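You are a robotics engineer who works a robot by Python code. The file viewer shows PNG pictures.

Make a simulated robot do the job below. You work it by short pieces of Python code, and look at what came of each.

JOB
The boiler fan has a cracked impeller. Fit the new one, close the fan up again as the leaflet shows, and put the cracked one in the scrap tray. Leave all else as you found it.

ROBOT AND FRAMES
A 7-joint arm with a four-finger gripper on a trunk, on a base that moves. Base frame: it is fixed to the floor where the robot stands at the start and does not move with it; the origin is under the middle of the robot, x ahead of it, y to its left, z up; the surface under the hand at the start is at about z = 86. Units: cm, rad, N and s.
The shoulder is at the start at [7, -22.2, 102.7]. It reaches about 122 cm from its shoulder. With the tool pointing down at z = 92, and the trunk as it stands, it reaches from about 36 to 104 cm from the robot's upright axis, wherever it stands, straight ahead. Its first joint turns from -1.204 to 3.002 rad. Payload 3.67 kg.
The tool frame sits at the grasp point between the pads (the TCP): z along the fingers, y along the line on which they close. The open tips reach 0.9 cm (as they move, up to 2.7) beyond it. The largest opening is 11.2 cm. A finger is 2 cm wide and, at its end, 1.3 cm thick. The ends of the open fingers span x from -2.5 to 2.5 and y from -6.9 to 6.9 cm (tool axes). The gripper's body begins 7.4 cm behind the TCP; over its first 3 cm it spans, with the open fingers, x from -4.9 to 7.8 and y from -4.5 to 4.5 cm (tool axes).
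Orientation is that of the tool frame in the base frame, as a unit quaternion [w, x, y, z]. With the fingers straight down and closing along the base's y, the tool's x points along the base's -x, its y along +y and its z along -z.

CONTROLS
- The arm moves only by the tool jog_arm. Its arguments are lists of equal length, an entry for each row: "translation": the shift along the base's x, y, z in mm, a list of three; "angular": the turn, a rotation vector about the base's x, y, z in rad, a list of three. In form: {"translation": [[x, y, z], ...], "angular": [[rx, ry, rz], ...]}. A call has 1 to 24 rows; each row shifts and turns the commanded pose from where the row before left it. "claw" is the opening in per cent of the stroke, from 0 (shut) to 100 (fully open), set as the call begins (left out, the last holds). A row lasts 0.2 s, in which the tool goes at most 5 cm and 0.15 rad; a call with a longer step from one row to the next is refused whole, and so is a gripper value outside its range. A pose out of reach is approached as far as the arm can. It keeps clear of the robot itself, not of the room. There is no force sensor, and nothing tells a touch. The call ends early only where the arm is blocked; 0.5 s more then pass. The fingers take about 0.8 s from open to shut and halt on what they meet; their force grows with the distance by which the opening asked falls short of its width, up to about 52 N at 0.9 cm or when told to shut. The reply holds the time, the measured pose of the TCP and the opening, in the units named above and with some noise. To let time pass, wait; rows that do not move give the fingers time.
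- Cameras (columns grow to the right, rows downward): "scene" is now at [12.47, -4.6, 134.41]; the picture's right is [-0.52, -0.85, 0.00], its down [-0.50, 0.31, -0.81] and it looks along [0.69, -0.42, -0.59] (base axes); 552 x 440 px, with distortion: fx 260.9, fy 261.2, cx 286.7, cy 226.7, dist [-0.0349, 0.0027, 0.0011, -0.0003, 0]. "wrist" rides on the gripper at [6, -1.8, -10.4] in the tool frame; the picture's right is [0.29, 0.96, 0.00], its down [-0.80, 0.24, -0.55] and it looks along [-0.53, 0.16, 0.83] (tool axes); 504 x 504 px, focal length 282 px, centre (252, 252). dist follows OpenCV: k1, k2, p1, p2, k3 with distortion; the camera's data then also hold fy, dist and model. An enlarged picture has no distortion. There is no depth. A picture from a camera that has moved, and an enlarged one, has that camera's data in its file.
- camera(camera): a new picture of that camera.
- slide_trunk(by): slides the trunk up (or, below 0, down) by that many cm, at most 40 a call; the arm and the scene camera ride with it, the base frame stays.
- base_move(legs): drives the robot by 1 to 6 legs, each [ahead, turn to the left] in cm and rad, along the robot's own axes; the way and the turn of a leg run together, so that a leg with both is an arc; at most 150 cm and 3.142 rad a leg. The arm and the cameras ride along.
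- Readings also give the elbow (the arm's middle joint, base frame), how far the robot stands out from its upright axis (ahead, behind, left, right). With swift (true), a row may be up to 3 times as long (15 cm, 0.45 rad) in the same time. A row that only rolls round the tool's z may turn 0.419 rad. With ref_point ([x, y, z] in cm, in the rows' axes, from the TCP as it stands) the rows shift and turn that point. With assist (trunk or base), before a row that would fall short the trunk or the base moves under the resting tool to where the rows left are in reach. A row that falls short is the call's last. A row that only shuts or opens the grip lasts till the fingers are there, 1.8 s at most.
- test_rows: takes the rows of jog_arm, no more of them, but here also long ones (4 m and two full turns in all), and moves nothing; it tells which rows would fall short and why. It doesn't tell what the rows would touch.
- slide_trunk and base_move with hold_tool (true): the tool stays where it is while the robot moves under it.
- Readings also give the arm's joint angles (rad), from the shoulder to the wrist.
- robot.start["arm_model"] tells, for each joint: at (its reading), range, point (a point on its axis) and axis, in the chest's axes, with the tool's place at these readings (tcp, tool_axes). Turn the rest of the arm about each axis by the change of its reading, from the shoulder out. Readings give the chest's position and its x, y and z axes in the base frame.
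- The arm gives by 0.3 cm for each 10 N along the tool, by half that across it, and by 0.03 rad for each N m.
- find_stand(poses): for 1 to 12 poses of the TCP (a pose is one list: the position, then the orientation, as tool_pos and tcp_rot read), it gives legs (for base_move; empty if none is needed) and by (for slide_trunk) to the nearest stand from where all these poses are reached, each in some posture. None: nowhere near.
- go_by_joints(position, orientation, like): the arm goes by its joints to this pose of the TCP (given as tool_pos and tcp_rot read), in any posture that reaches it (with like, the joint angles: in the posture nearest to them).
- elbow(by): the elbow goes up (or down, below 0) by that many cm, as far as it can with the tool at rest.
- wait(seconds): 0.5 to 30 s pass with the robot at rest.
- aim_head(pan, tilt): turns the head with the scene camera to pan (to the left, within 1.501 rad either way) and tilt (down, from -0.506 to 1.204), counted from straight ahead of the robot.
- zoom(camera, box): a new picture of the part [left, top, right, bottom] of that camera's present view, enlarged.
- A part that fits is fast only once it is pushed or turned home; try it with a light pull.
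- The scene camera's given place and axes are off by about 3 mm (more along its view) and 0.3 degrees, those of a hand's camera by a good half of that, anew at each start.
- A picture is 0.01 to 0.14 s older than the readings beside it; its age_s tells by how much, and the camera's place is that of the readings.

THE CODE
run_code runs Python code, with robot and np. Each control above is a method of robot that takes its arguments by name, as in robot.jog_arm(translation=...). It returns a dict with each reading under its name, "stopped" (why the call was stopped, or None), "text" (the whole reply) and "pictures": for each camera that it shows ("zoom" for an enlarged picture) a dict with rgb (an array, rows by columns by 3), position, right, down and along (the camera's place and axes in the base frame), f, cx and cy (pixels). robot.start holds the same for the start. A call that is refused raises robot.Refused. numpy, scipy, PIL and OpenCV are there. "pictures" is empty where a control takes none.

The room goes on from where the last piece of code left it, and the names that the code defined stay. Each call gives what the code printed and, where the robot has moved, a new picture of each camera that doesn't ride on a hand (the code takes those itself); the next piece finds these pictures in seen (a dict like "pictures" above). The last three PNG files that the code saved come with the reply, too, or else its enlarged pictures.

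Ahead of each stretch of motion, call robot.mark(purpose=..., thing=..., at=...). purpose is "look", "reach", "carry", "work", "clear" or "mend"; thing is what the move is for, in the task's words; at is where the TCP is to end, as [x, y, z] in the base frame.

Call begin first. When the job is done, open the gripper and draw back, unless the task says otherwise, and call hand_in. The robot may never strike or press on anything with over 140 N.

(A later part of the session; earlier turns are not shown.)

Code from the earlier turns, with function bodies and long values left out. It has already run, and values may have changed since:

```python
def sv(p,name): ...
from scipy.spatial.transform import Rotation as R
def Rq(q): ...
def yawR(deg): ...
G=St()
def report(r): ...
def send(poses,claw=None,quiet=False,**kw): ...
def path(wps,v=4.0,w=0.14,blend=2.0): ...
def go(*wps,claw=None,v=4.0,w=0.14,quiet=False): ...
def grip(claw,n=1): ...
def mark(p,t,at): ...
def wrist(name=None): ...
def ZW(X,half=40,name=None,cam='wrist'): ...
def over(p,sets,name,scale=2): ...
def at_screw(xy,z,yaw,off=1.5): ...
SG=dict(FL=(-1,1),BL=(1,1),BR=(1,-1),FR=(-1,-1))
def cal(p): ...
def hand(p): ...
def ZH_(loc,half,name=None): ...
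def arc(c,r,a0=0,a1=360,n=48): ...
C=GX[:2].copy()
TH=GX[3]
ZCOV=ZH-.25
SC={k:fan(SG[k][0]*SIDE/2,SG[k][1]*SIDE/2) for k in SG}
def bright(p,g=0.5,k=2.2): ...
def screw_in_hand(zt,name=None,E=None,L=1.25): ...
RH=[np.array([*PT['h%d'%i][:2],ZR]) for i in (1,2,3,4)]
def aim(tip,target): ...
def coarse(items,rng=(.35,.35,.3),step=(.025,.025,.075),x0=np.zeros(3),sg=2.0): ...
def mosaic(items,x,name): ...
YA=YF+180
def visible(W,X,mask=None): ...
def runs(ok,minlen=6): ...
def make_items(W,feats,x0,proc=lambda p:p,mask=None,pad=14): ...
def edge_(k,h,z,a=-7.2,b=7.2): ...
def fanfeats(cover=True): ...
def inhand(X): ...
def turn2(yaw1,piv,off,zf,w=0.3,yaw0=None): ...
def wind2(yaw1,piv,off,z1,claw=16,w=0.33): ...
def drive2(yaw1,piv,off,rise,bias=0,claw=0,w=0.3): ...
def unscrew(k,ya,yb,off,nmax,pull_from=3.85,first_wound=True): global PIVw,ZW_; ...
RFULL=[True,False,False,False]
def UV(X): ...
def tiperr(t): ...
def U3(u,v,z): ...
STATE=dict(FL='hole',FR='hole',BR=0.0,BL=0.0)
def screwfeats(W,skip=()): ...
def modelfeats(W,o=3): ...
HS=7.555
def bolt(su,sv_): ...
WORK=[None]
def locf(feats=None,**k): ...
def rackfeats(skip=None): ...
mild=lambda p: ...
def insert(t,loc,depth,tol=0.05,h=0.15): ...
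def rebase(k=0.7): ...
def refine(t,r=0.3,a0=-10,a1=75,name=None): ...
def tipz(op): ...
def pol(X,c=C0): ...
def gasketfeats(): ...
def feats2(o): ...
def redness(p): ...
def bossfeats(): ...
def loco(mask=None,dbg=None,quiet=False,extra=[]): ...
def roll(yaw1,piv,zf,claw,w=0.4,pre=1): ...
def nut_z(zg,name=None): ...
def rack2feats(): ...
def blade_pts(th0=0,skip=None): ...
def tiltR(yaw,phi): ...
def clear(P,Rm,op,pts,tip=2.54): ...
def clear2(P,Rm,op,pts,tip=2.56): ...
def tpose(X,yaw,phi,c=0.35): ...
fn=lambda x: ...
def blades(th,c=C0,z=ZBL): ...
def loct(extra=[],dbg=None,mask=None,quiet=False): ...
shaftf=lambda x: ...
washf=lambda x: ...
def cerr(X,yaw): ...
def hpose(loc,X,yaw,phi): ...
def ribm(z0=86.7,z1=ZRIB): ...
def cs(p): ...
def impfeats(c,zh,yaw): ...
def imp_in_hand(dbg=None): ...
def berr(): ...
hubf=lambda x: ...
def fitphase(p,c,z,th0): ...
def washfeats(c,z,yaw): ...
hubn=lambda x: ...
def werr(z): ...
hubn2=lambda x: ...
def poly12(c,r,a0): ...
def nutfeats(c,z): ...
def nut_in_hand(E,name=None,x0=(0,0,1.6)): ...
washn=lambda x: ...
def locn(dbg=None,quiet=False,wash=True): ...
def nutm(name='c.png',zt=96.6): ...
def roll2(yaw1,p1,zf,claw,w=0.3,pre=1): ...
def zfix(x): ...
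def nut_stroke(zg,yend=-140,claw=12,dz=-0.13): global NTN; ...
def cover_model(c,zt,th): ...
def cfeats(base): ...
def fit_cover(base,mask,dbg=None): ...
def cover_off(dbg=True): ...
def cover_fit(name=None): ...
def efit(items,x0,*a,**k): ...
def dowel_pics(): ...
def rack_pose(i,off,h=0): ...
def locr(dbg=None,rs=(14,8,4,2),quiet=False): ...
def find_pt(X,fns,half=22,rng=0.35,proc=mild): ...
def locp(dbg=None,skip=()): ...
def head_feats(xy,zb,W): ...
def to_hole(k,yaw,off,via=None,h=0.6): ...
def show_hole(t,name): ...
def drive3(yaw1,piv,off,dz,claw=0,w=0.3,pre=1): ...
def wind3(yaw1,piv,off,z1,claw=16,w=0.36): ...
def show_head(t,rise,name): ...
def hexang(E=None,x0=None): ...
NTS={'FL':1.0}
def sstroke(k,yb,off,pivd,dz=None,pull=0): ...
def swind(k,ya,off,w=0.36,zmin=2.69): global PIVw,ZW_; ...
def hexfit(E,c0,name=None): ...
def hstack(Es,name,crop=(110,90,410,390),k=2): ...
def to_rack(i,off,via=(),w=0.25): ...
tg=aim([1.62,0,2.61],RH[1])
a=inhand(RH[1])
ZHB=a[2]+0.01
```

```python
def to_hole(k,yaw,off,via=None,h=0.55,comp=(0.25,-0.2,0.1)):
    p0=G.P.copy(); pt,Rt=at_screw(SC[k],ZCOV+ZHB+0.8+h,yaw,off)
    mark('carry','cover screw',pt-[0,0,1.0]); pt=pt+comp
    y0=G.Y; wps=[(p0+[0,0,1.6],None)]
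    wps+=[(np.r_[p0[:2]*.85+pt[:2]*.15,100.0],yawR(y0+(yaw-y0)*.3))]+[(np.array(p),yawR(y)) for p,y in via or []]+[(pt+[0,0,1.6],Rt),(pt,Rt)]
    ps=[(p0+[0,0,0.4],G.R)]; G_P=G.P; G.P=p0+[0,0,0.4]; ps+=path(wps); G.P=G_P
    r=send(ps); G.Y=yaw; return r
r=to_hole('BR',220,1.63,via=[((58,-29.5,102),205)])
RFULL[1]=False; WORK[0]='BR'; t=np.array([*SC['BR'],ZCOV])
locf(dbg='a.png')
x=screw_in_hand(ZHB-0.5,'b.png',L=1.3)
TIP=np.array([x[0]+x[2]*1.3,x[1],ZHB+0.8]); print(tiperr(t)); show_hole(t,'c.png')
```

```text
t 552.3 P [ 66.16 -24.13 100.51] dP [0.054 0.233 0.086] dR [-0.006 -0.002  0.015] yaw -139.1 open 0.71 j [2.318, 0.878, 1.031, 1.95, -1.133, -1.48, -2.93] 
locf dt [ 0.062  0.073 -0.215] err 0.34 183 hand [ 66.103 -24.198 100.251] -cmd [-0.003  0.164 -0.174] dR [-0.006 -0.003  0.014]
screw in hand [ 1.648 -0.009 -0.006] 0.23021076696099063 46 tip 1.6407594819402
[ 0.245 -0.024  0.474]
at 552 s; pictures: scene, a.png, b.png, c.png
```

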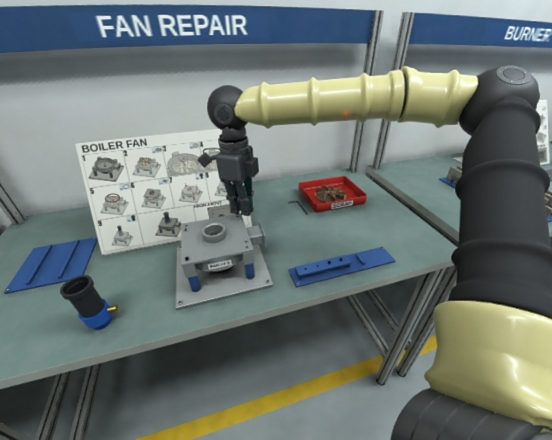

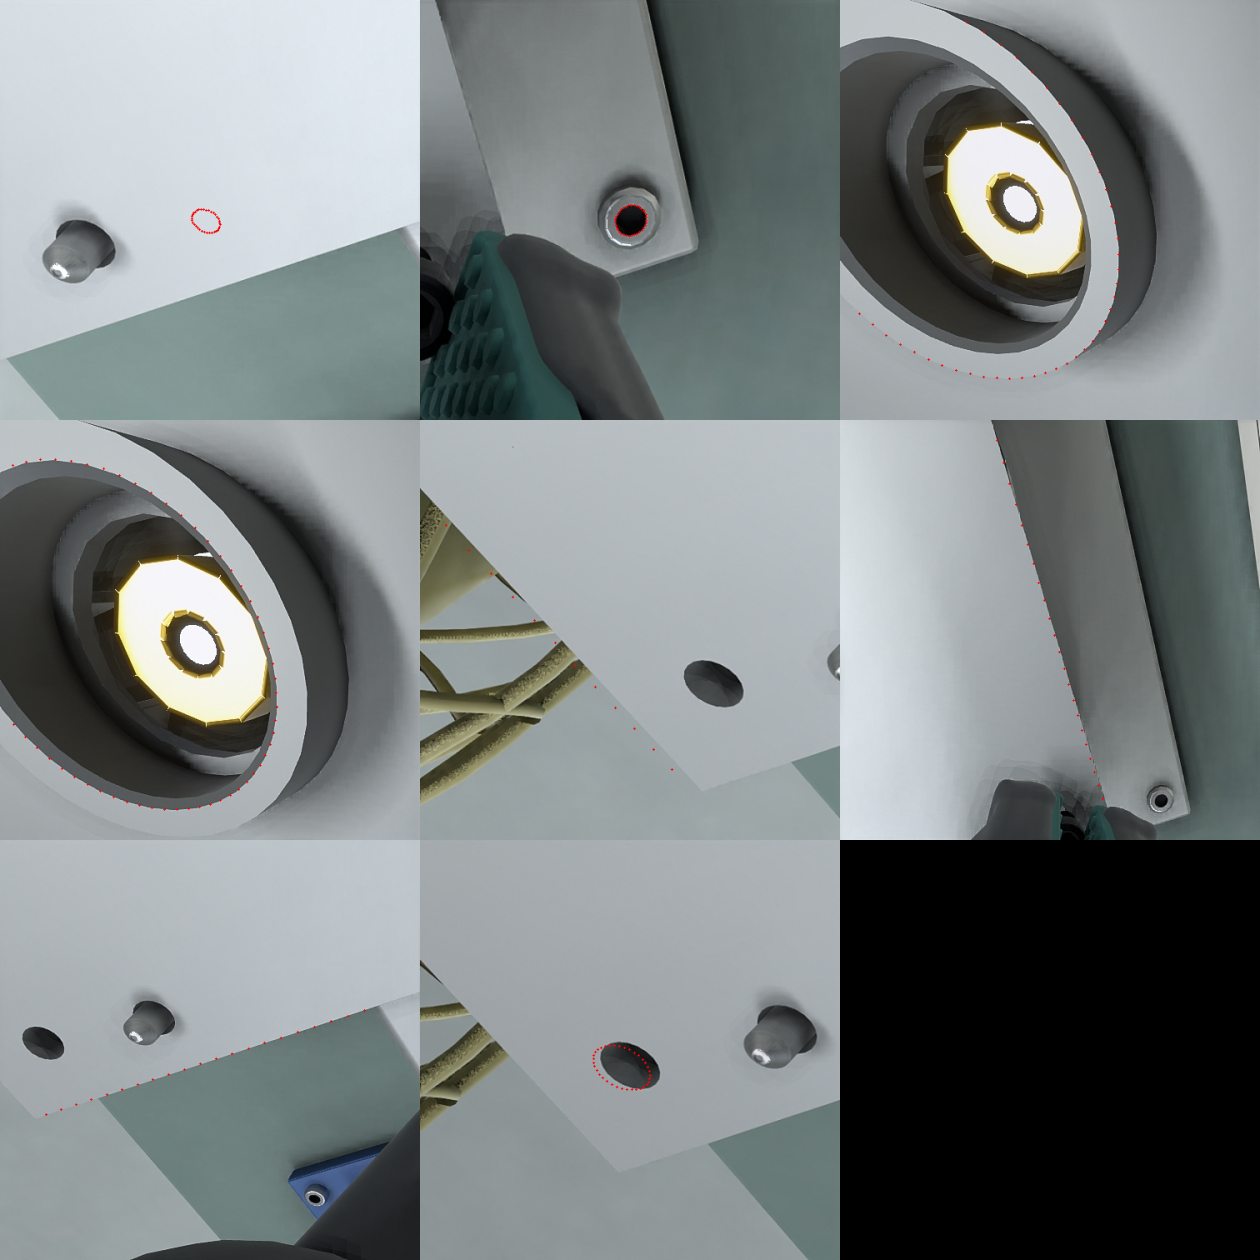

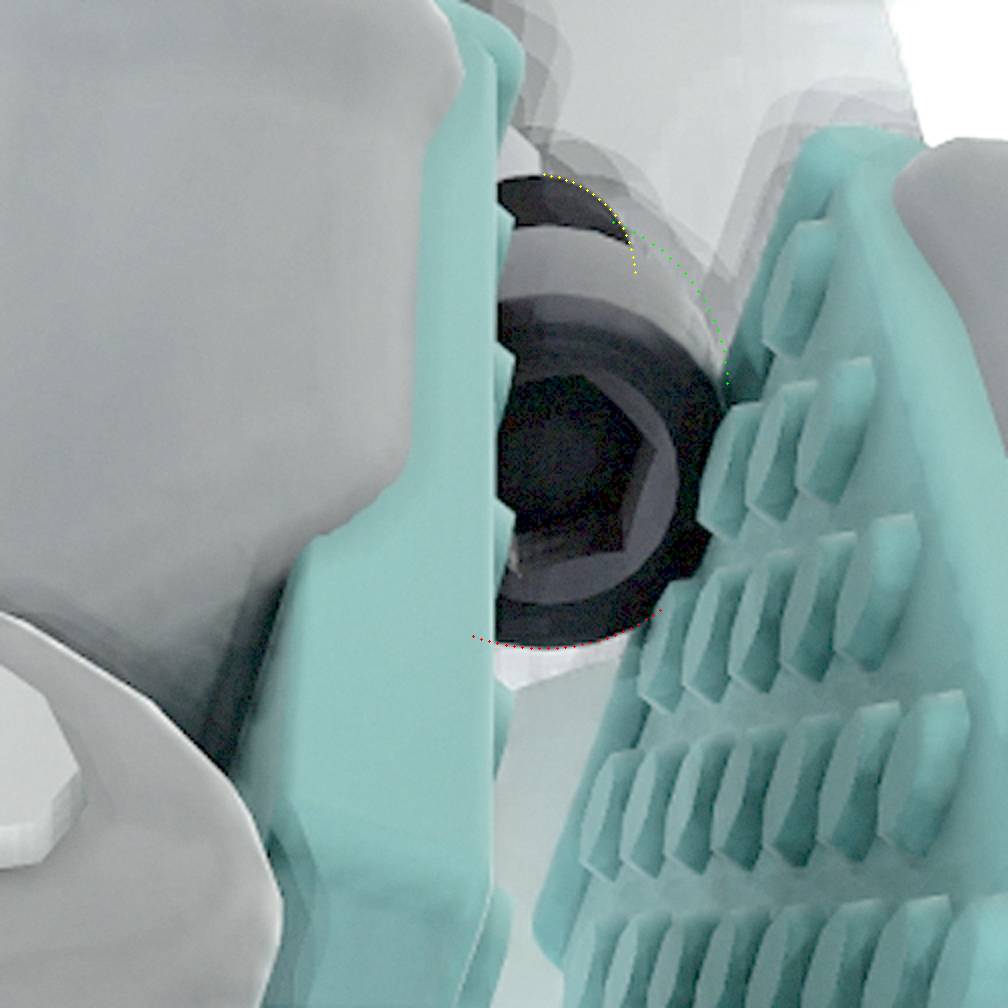

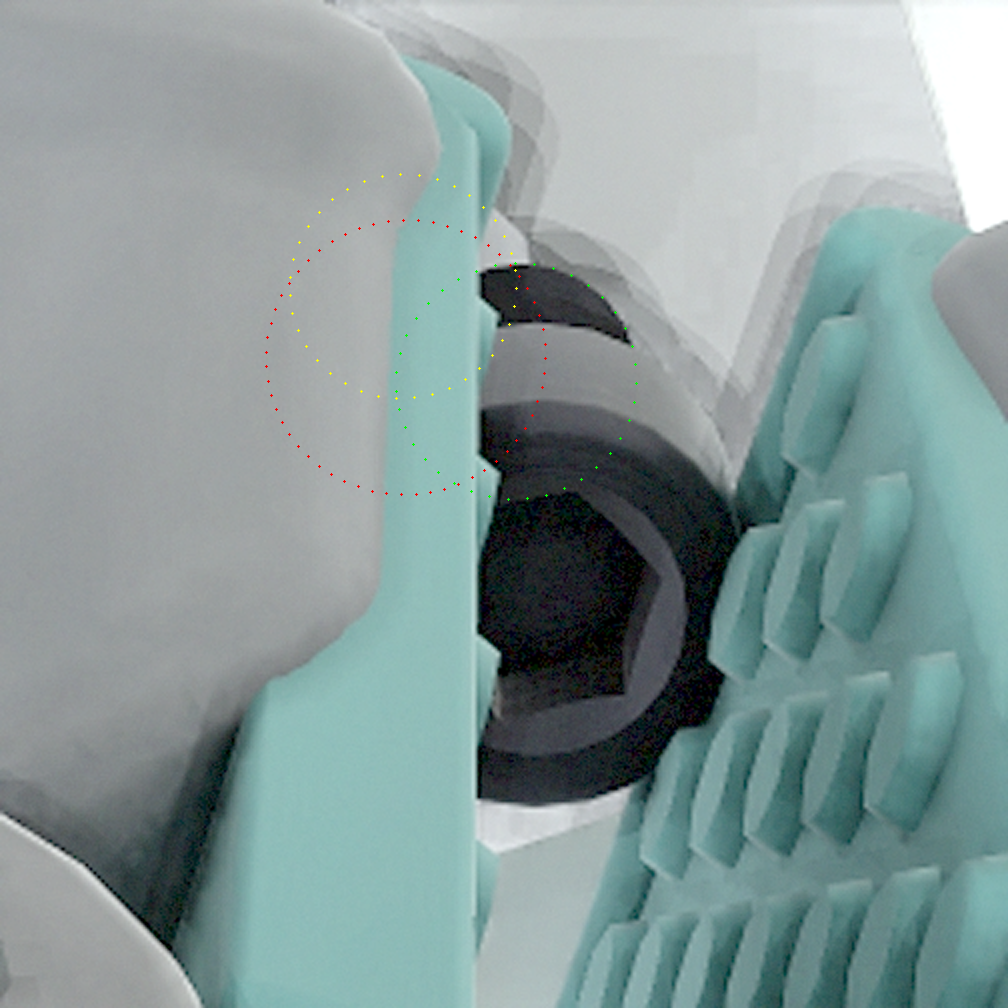

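```python
def loc6(dbg=None,quiet=False,mask=None):
    """as locf, with the hand's turn fitted too"""
    W=wrist(); Wc=cal(W); P,Rt=hand(W); feats=fanfeats()+screwfeats(W,skip=WORK); cam=np.array(Wc['position'])
    def hidden(X):
        d=X-cam; q=cam+d*((ZCOV-cam[2])/d[:,2])[:,None]; uv=R.from_euler('z',-TH).apply(q-np.r_[C,0]); return (X[:,2].mean()<90) and (np.abs(uv[:,:2]).max(1)<HS+0.2).any()
    feats=[f for f in feats if not hidden(f(np.zeros(3)))]
    items=make_items(Wc,feats,np.zeros(3),mask=mask)
    x=coarse(items); x,e,n=efit(items,x,rs=(5,3),prior=lambda x:x/.15,minG=0.8)
    it6=[(p,lambda x,fn=fn:[(P+R.from_rotvec(-x[3:]/10).apply(X-P),pol) for X,pol in fn(x[:3])]) for p,fn in items]
    x,e,n=efit(it6,np.r_[x,0,0,0],rs=(10,6,3,2),prior=lambda x:x/np.array([.1,.1,.1,.02,.02,.02]),minG=0.8)
    if dbg: mosaic(it6,x,dbg)
    G.H=P+x[:3]; G.HR=R.from_rotvec(x[3:]/10)*Rt
    if not quiet: print('loc6',x,round(e,2),n,'hand',G.H,'-cmd',G.H-G.P)
loc6('a.png'); print(tiperr(t)); show_hole(t,'c.png')
```

```text
loc6 [ 0.073  0.032 -0.136  0.06  -0.001 -0.053] 0.33 183 hand [ 66.115 -24.239 100.33 ] -cmd [ 0.009  0.124 -0.094]
[ 0.263 -0.05   0.561]
at 552 s; pictures: a.png, c.png
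```

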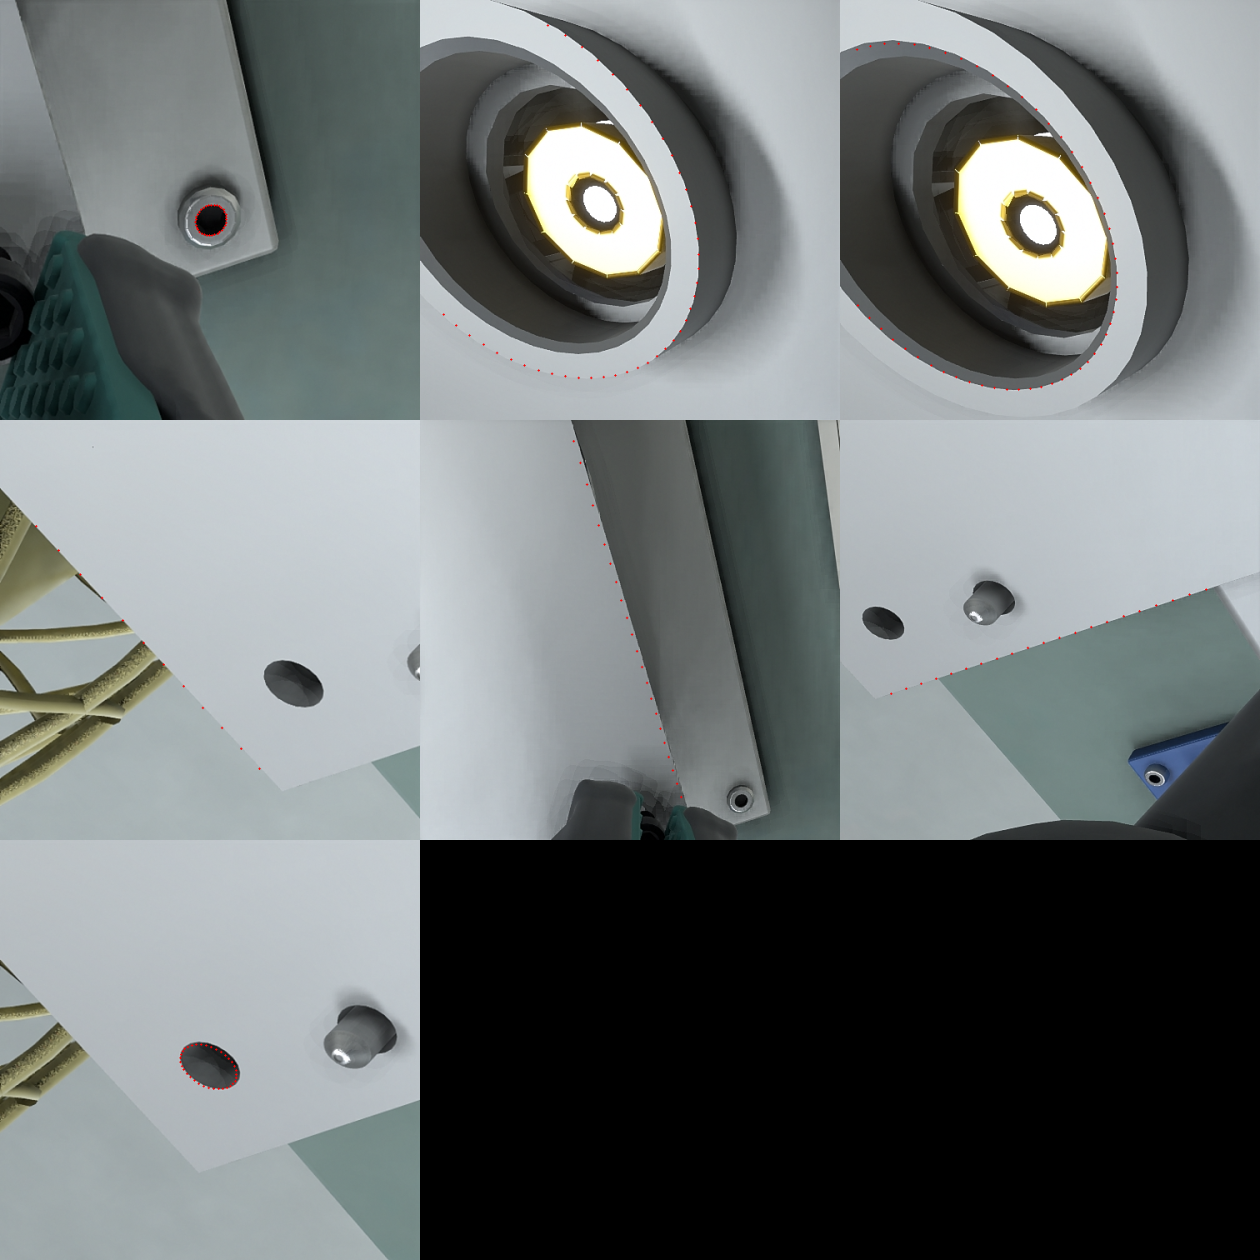

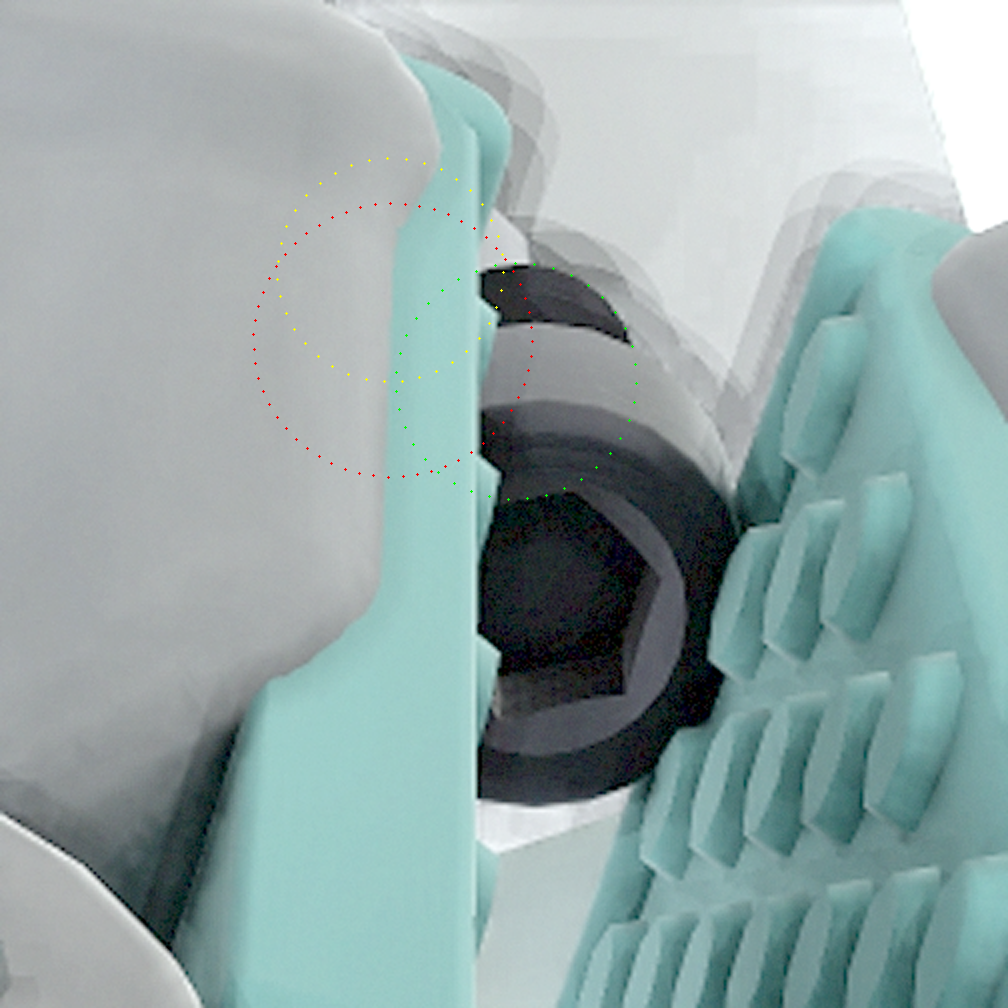

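```python
t2=t+[0.045,0,0]
r=go((aim(TIP,t2+[0,0,0.15]),None),v=1); loc6(); print(tiperr(t2)); show_hole(t2,'c.png')
```

```text
t 552.8 P [ 65.73 -24.04  99.97] dP [-0.158  0.272 -0.044] dR [-0.007 -0.005  0.011] yaw -139.4 open 0.71 j [2.318, 0.883, 1.026, 1.962, -1.136, -1.475, -2.923] 
loc6 [-0.055  0.001  0.055  0.046 -0.026 -0.049] 0.35 175 hand [ 65.752 -24.132 100.019] -cmd [-0.136  0.18   0.006]
[-0.138  0.052  0.251]
at 553 s; pictures: scene, c.png
```

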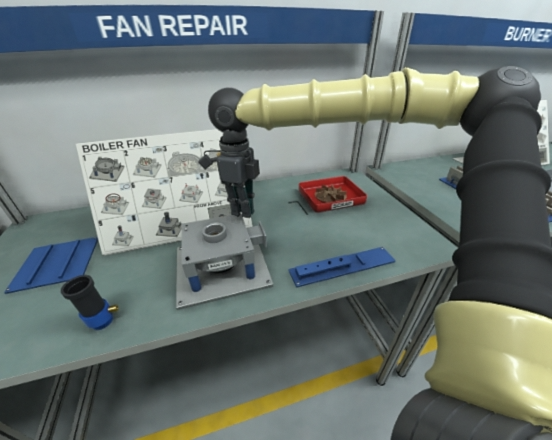

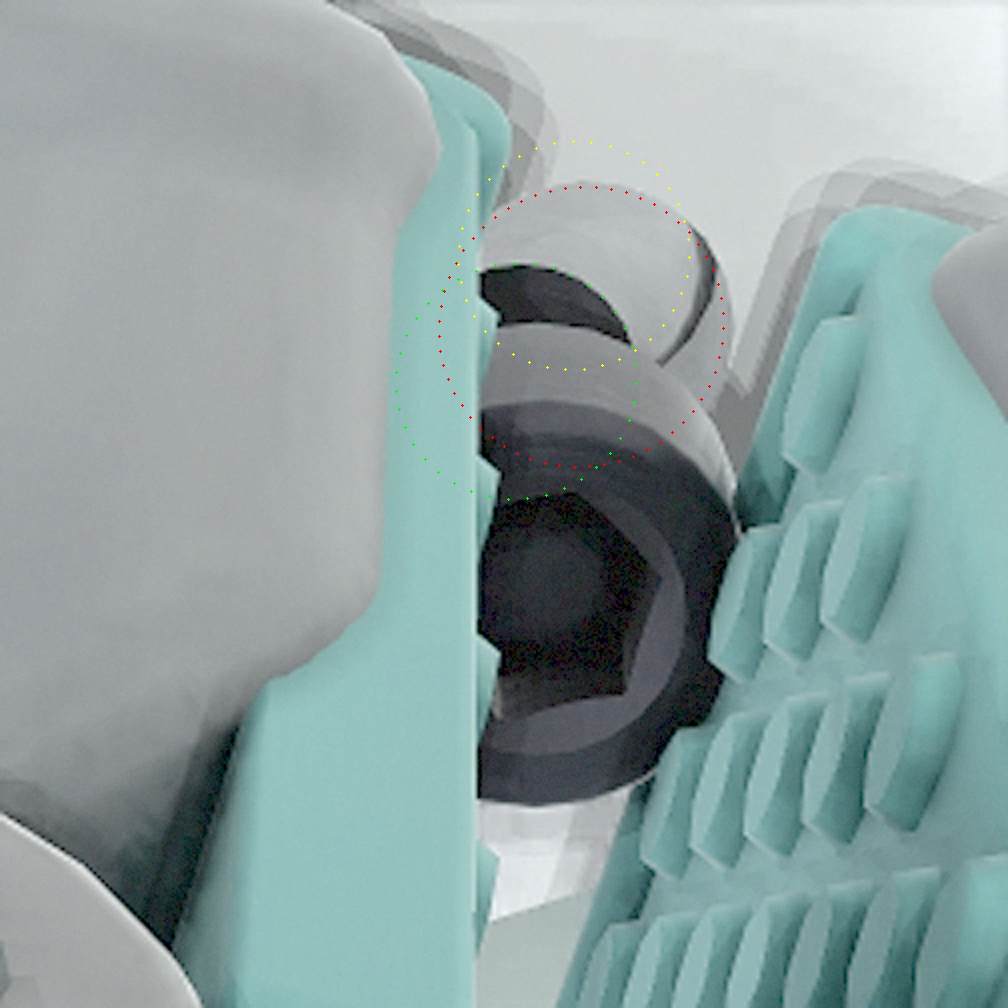

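```python
def ease(p,n=2,claw=None):
    p0=G.P.copy(); return send([(p0+(np.array(p)-p0)*(i+1)/n,G.R) for i in range(n)],claw,True)
r=ease(aim(TIP,t2+[0,0,0.1])); loc6(); print(tiperr(t2)); show_hole(t2,'c.png')
```

```text
loc6 [-0.057  0.018  0.024 -0.013  0.032 -0.052] 0.21 183 hand [ 65.754 -24.095  99.766] -cmd [-0.272  0.27  -0.097]
[-0.156  0.063 -0.018]
at 553 s; pictures: scene, c.png
```

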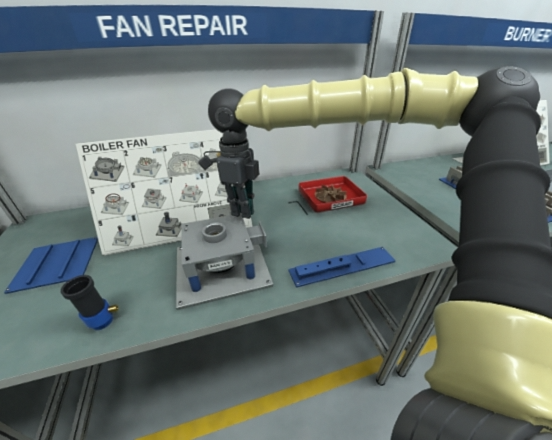

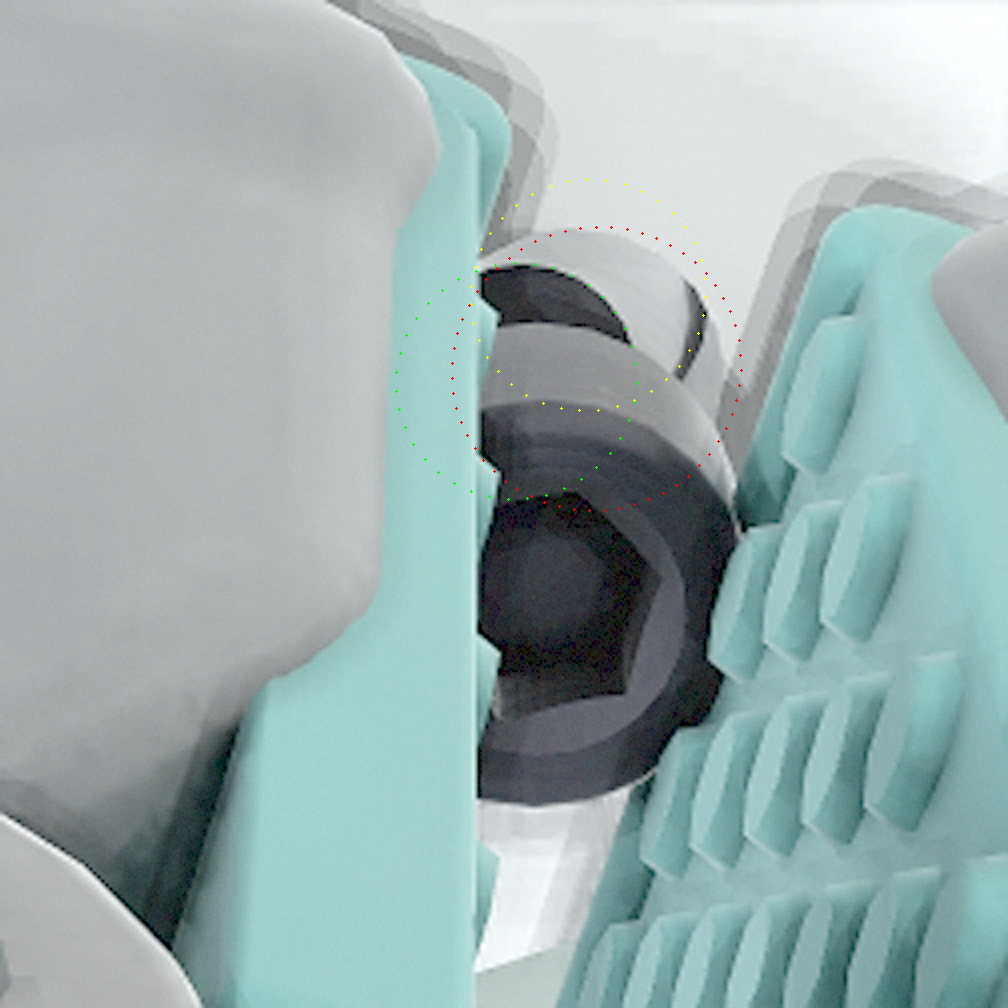

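```python
t2=t+[0.025,0.01,0]
r=ease(aim(TIP,t2+[0,0,0.02])); loc6(); print(tiperr(t2)); show_hole(t2,'c.png')
```

```text
loc6 [ 0.086  0.103  0.004  0.058 -0.015 -0.032] 0.31 168 hand [ 65.981 -24.275  99.866] -cmd [-0.18   0.142 -0.035]
[ 0.106 -0.101  0.095]
at 554 s; pictures: scene, c.png
```

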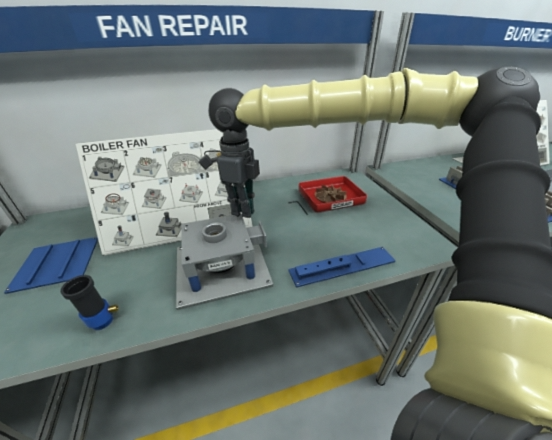

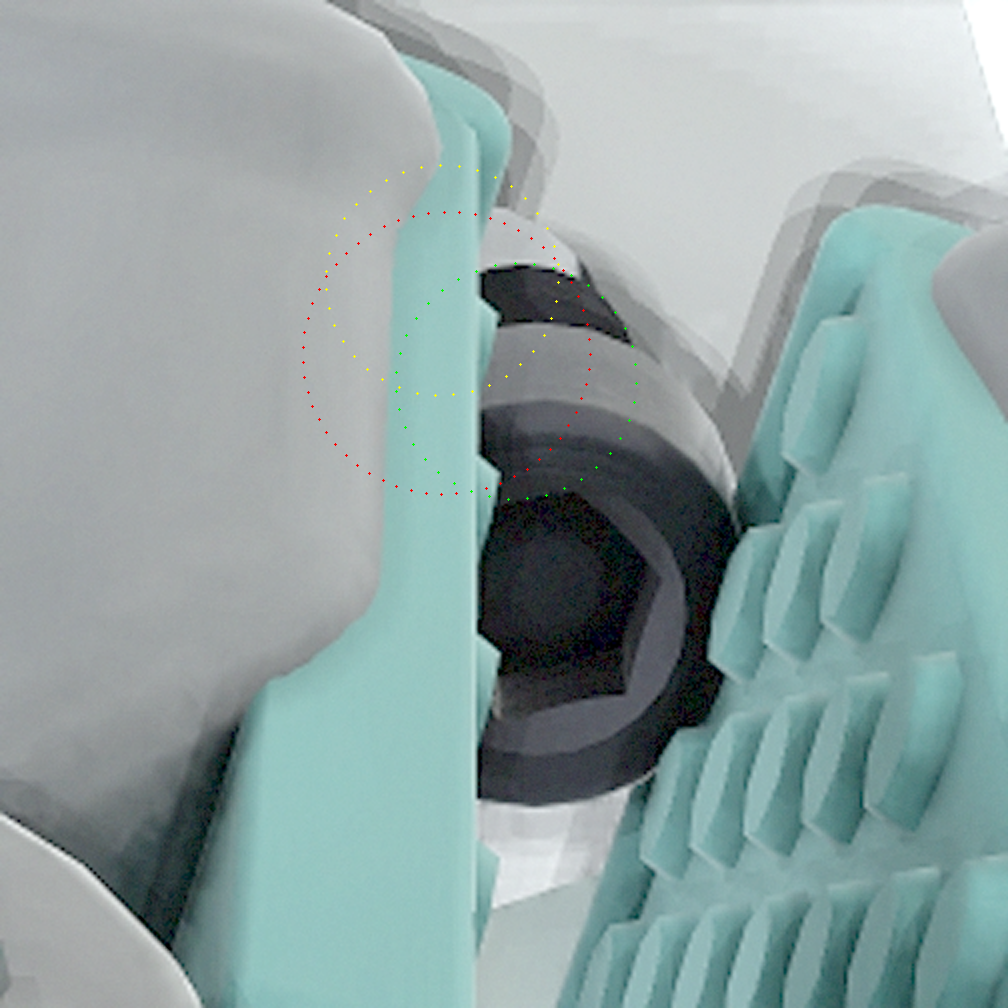

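```python
p=G.P+[-0.085,0.075,0]
r=send([(p+[0,0,-0.05],G.R),(p+[0,0,-0.18],G.R),(p+[0,0,-0.33],G.R)],None,True); loc6(); print(tiperr(t2)); show_hole(t2,'c.png')
```

```text
loc6 [-0.176  0.146 -0.002 -0.026  0.041 -0.06 ] 0.22 167 hand [ 65.866 -24.104  99.444] -cmd [-0.211  0.239 -0.127]
[-0.025  0.043 -0.341]
at 555 s; pictures: scene, c.png
```

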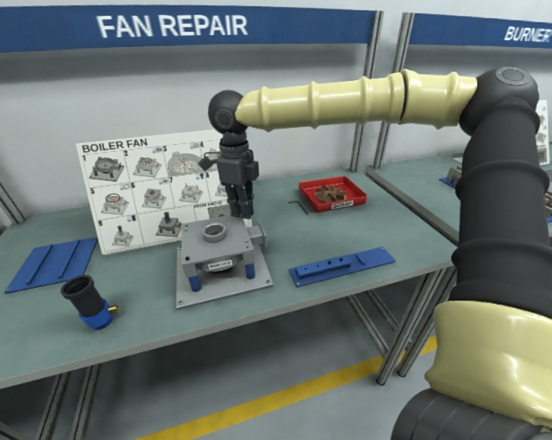

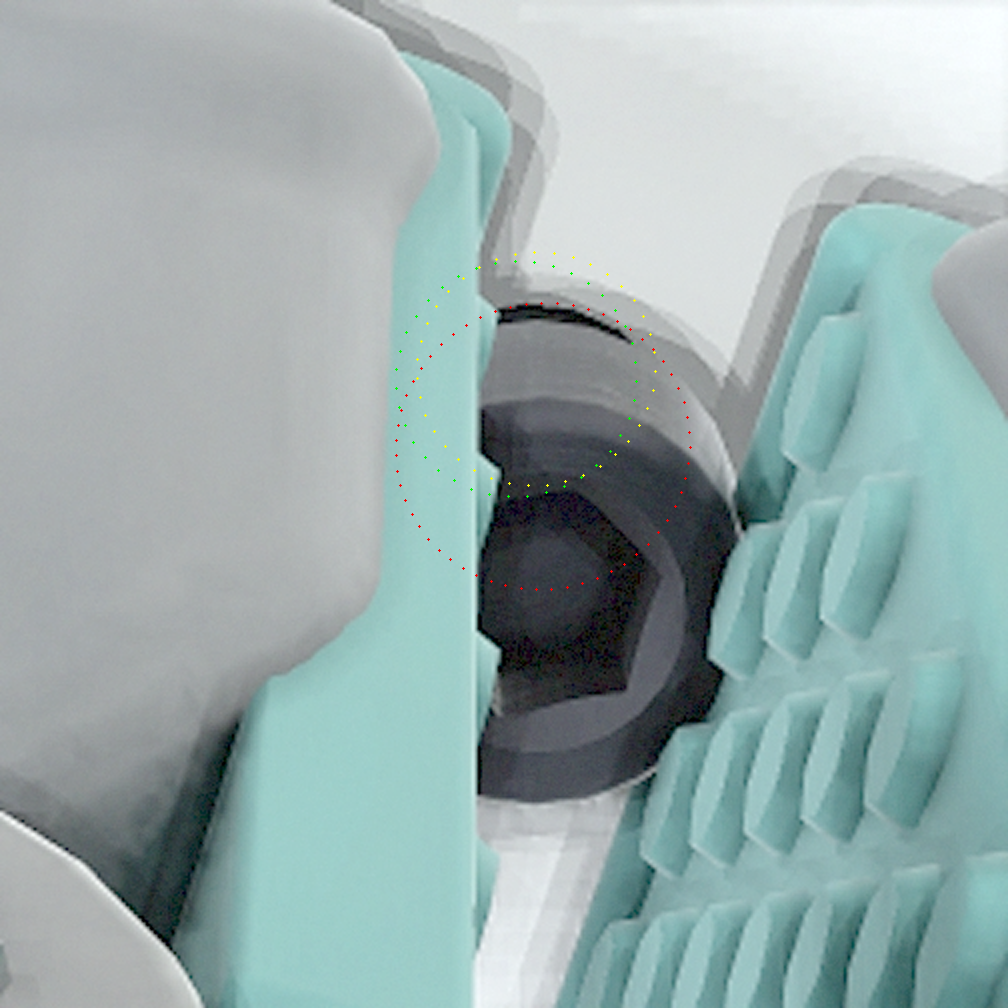

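```python
mark('work','cover screw',[*SC['BR'],99.0])
def drive3(yaw1,piv,off,dz,claw=0,w=0.3,pre=1,dz0=0):
    y0=G.Y; L=abs(np.radians(yaw1-y0))/w; n=int(np.ceil(L+1)); wt=np.ones(n)
    if n>2: wt[0]=wt[-1]=.5
    u=np.cumsum(wt)/wt.sum(); c0=(G.P+G.R.apply([off,0,0]))[:2]; z0=G.P[2]
    poses=[(G.P.copy(),G.R)]*pre+[at_screw(c0+(np.array(piv[:2])-c0)*t,z0+dz*t+dz0*min(1,(i+1)/2),y0+(yaw1-y0)*t,off) for i,t in enumerate(u)]
    G.Y=yaw1; return send(poses,claw,True,swift=True)
c0=(G.P+G.R.apply([1.64,0,0]))[:2]; print(c0-SC['BR'])
z0=G.H[2]
r=drive3(-140,c0+[-0.03,0.0],1.64,-0.08,pre=0,dz0=-0.18); report(r); NTS['BR']=1.0
loc6(); print(inhand(t),tiperr(t2)); show_hole(t2,'b.png')
```

```text
[ 0.228 -0.174]
t 559.8 P [ 65.81 -24.28  99.37] dP [-0.236  0.063  0.059] dR [-0.005 -0.008 -0.   ] yaw -140.0 open 0.71 j [2.808, -0.044, -0.07, 1.967, 0.075, -0.836, 2.34] 
loc6 [ 0.014  0.088 -0.084 -0.017  0.042  0.074] 0.24 165 hand [ 65.829 -24.208  99.152] -cmd [-0.217  0.135 -0.159]
[ 1.688 -0.028  2.812] [-0.047 -0.06  -0.627]
at 560 s; pictures: scene, b.png
```

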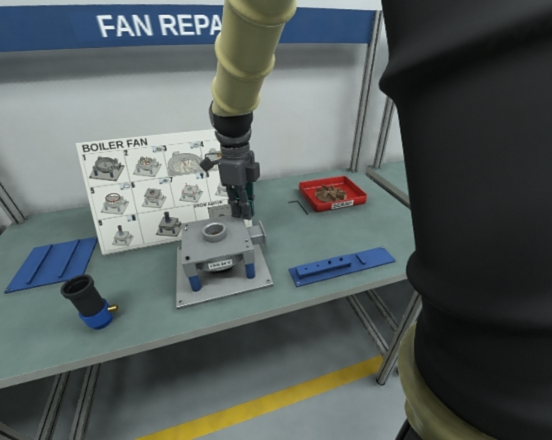

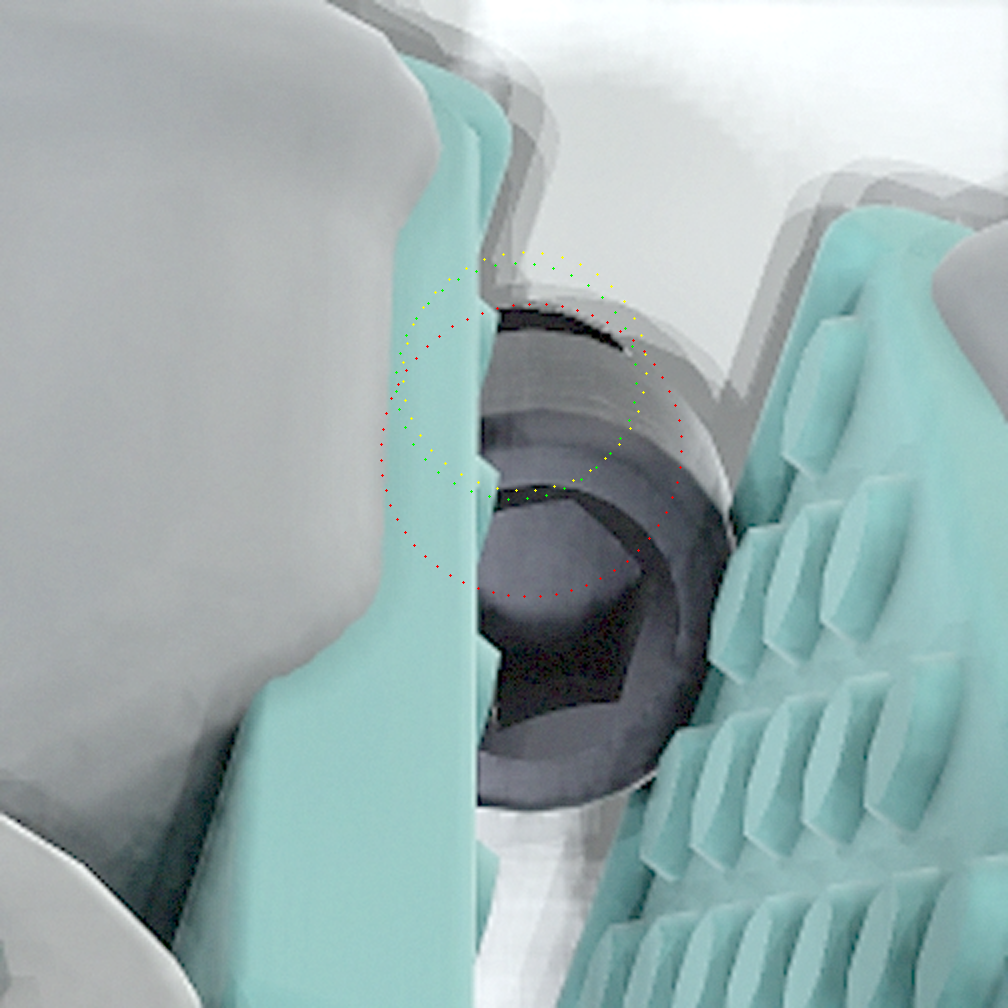

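```python
PIVw=SC['BR']+[0.22,-0.25]; ZW_=ZCOV+0.12
r=wind3(161,PIVw,1.6,ZW_+2.82); report(r)
loc6(); print(inhand(t))
E=show_head(t2,0.3,'b.png')
def scene_rise(k,name='c.png',edges=None):
    t=np.array([*SC[k],ZCOV]); S=ZW(t,10,'a.png',cam='scene'); Sc=cs(S); su,sv_=SG[k]
    ee=[edge_('B' if su>0 else 'F',HS,ZCOV,sv_*4.0,sv_*7.5),edge_('L' if sv_>0 else 'R',HS,ZCOV,su*4.5,su*7.5)]
    over(Sc,[arc(t+[0,0,.03],0.405,n=40),arc(t+[0,0,.46],0.405,n=40)]+ee,name); return Sc
Sc=scene_rise('BR')
```

```text
t 563.8 P [ 65.73 -22.78  99.32] dP [-0.082  0.064  0.045] dR [0.003 0.006 0.016] yaw 161.9 open 1.83 j [2.398, 0.822, 0.908, 1.965, -1.073, -1.388, -1.915] 
loc6 [-0.007  0.182 -0.337  0.051  0.04  -0.049] 0.77 162 hand [ 65.647 -22.555  99.031] -cmd [-0.165  0.289 -0.245]
[1.589 0.08  2.677]
at 564 s; pictures: scene, b.png, a.png, c.png
```

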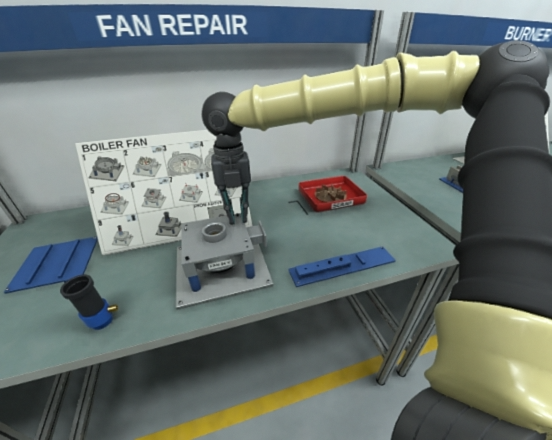

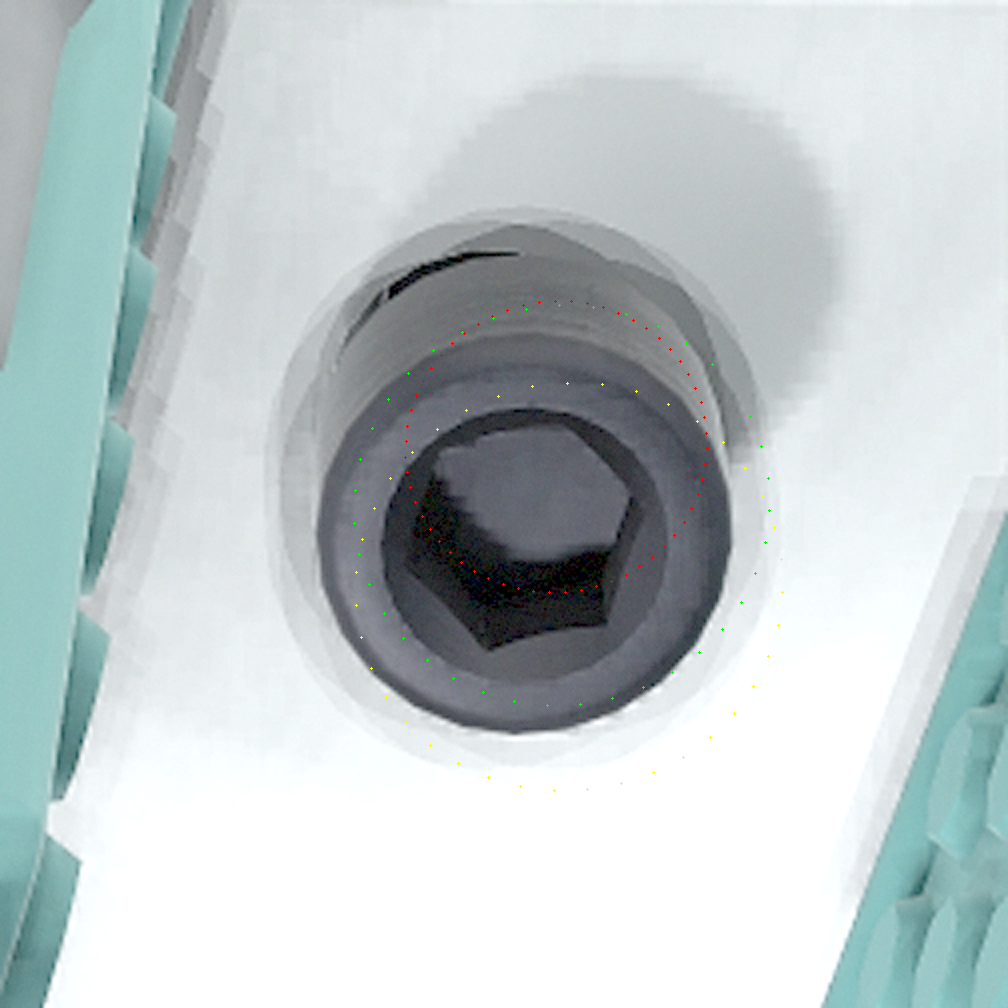

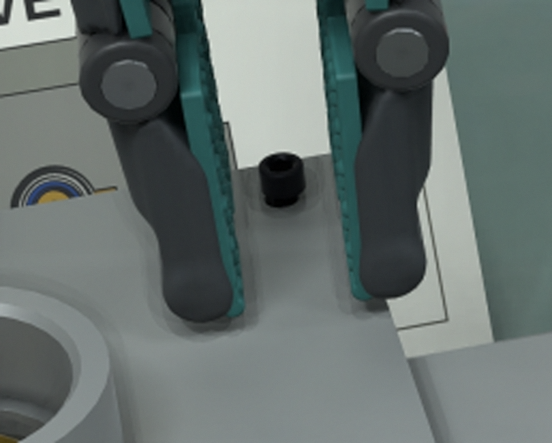

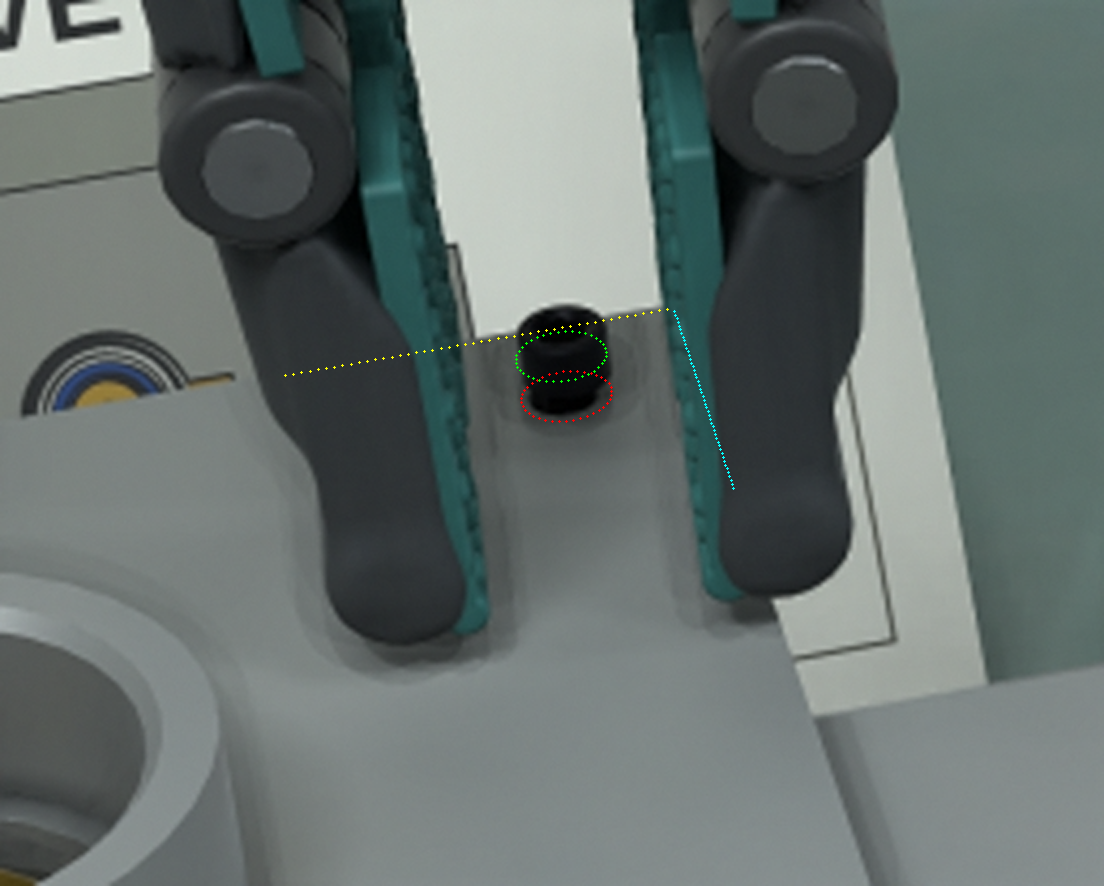

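```python
def locm(quiet=True):
    """visual fit, with the height held near the readings"""
    loc6(quiet=quiet); zr=0.5*(G.last['tool_pos'][2]+hand(wrist())[0][2])-0.08
    if abs(G.H[2]-zr)>0.17: print('   (visual z %.2f, readings %.2f)'%(G.H[2],zr)); G.H[2]=zr+np.clip(G.H[2]-zr,-.08,.08)
def sstroke(k,yb,off,dpiv=(0,0),dz=None,dz0=0):
    t=np.array([*SC[k],ZCOV]); a=inhand(t); z0=G.H[2]; d=(G.Y-yb)/360
    if a[0]>2.36 or abs(a[1])>0.32 or a[2]>2.83+max(0,.34-.08*NTS[k]): print('off',a); return None
    pivd=(G.P+G.R.apply([off,0,0]))[:2]+dpiv
    r=drive3(yb,pivd,off,(-0.08*d if dz is None else dz),pre=1,dz0=dz0); NTS[k]+=d
    locm(); Rm=Rq(r['tcp_rot']); lag=(Rm*G.R.inv()).as_rotvec()[2]
    print(k,'turns %.2f'%NTS[k],'start',a,'end',inhand(t),'dz %.2f'%(G.H[2]-z0),'lag %.3f'%lag,'open',r['opening'],'H-cmd',G.H-G.P,'read z',r['tool_pos'][2],r['stopped'])
    return r
def swind(k,ya,off,w=0.36,zmin=2.65):
    global PIVw,ZW_
    rise=max(0,0.34-0.08*NTS[k]); t=np.array([*SC[k],ZCOV]); zg=max(zmin,2.63+rise-0.08)
    r=wind3(ya,PIVw,off,ZW_+zg,w=w); locm()
    e=t-(G.H+G.HR.apply([off,0,zg])); PIVw=PIVw+0.5*e[:2]; ZW_+=0.5*e[2]; print('  wound; err',e,'read z',r['tool_pos'][2]); return r
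locm(); print(inhand(t)); Es=[]
r=sstroke('BR',-140,1.65,dpiv=(0,0.06),dz=-0.1); Es.append(ZH_([1.55,0,2.4],21))
if r and not r['stopped'] and r['opening']>0.5:
    ZW_=ZCOV+0.08
    r=swind('BR',220,1.6); Es.append(ZH_([1.55,0,2.4],21))
    r=sstroke('BR',-140,1.62,dpiv=(0,0.06),dz=-0.1); Es.append(ZH_([1.55,0,2.4],21))
hstack(Es,'a.png')
```

```text
(visual z 99.02, readings 99.26)
[1.592 0.085 2.83 ]
BR turns 1.84 start [1.592 0.085 2.83 ] end [ 1.695 -0.027  2.768] dz -0.07 lag 0.011 open 0.69 H-cmd [-0.286  0.178 -0.065] read z 99.24 None
  wound; err [-0.004 -0.037  0.076] read z 99.25
BR turns 2.84 start [1.574 0.026 2.667] end [ 1.693 -0.04   2.726] dz 0.08 lag -0.000 open 0.72 H-cmd [-0.258  0.141  0.023] read z 99.15 None
at 578 s; pictures: scene, a.png
```

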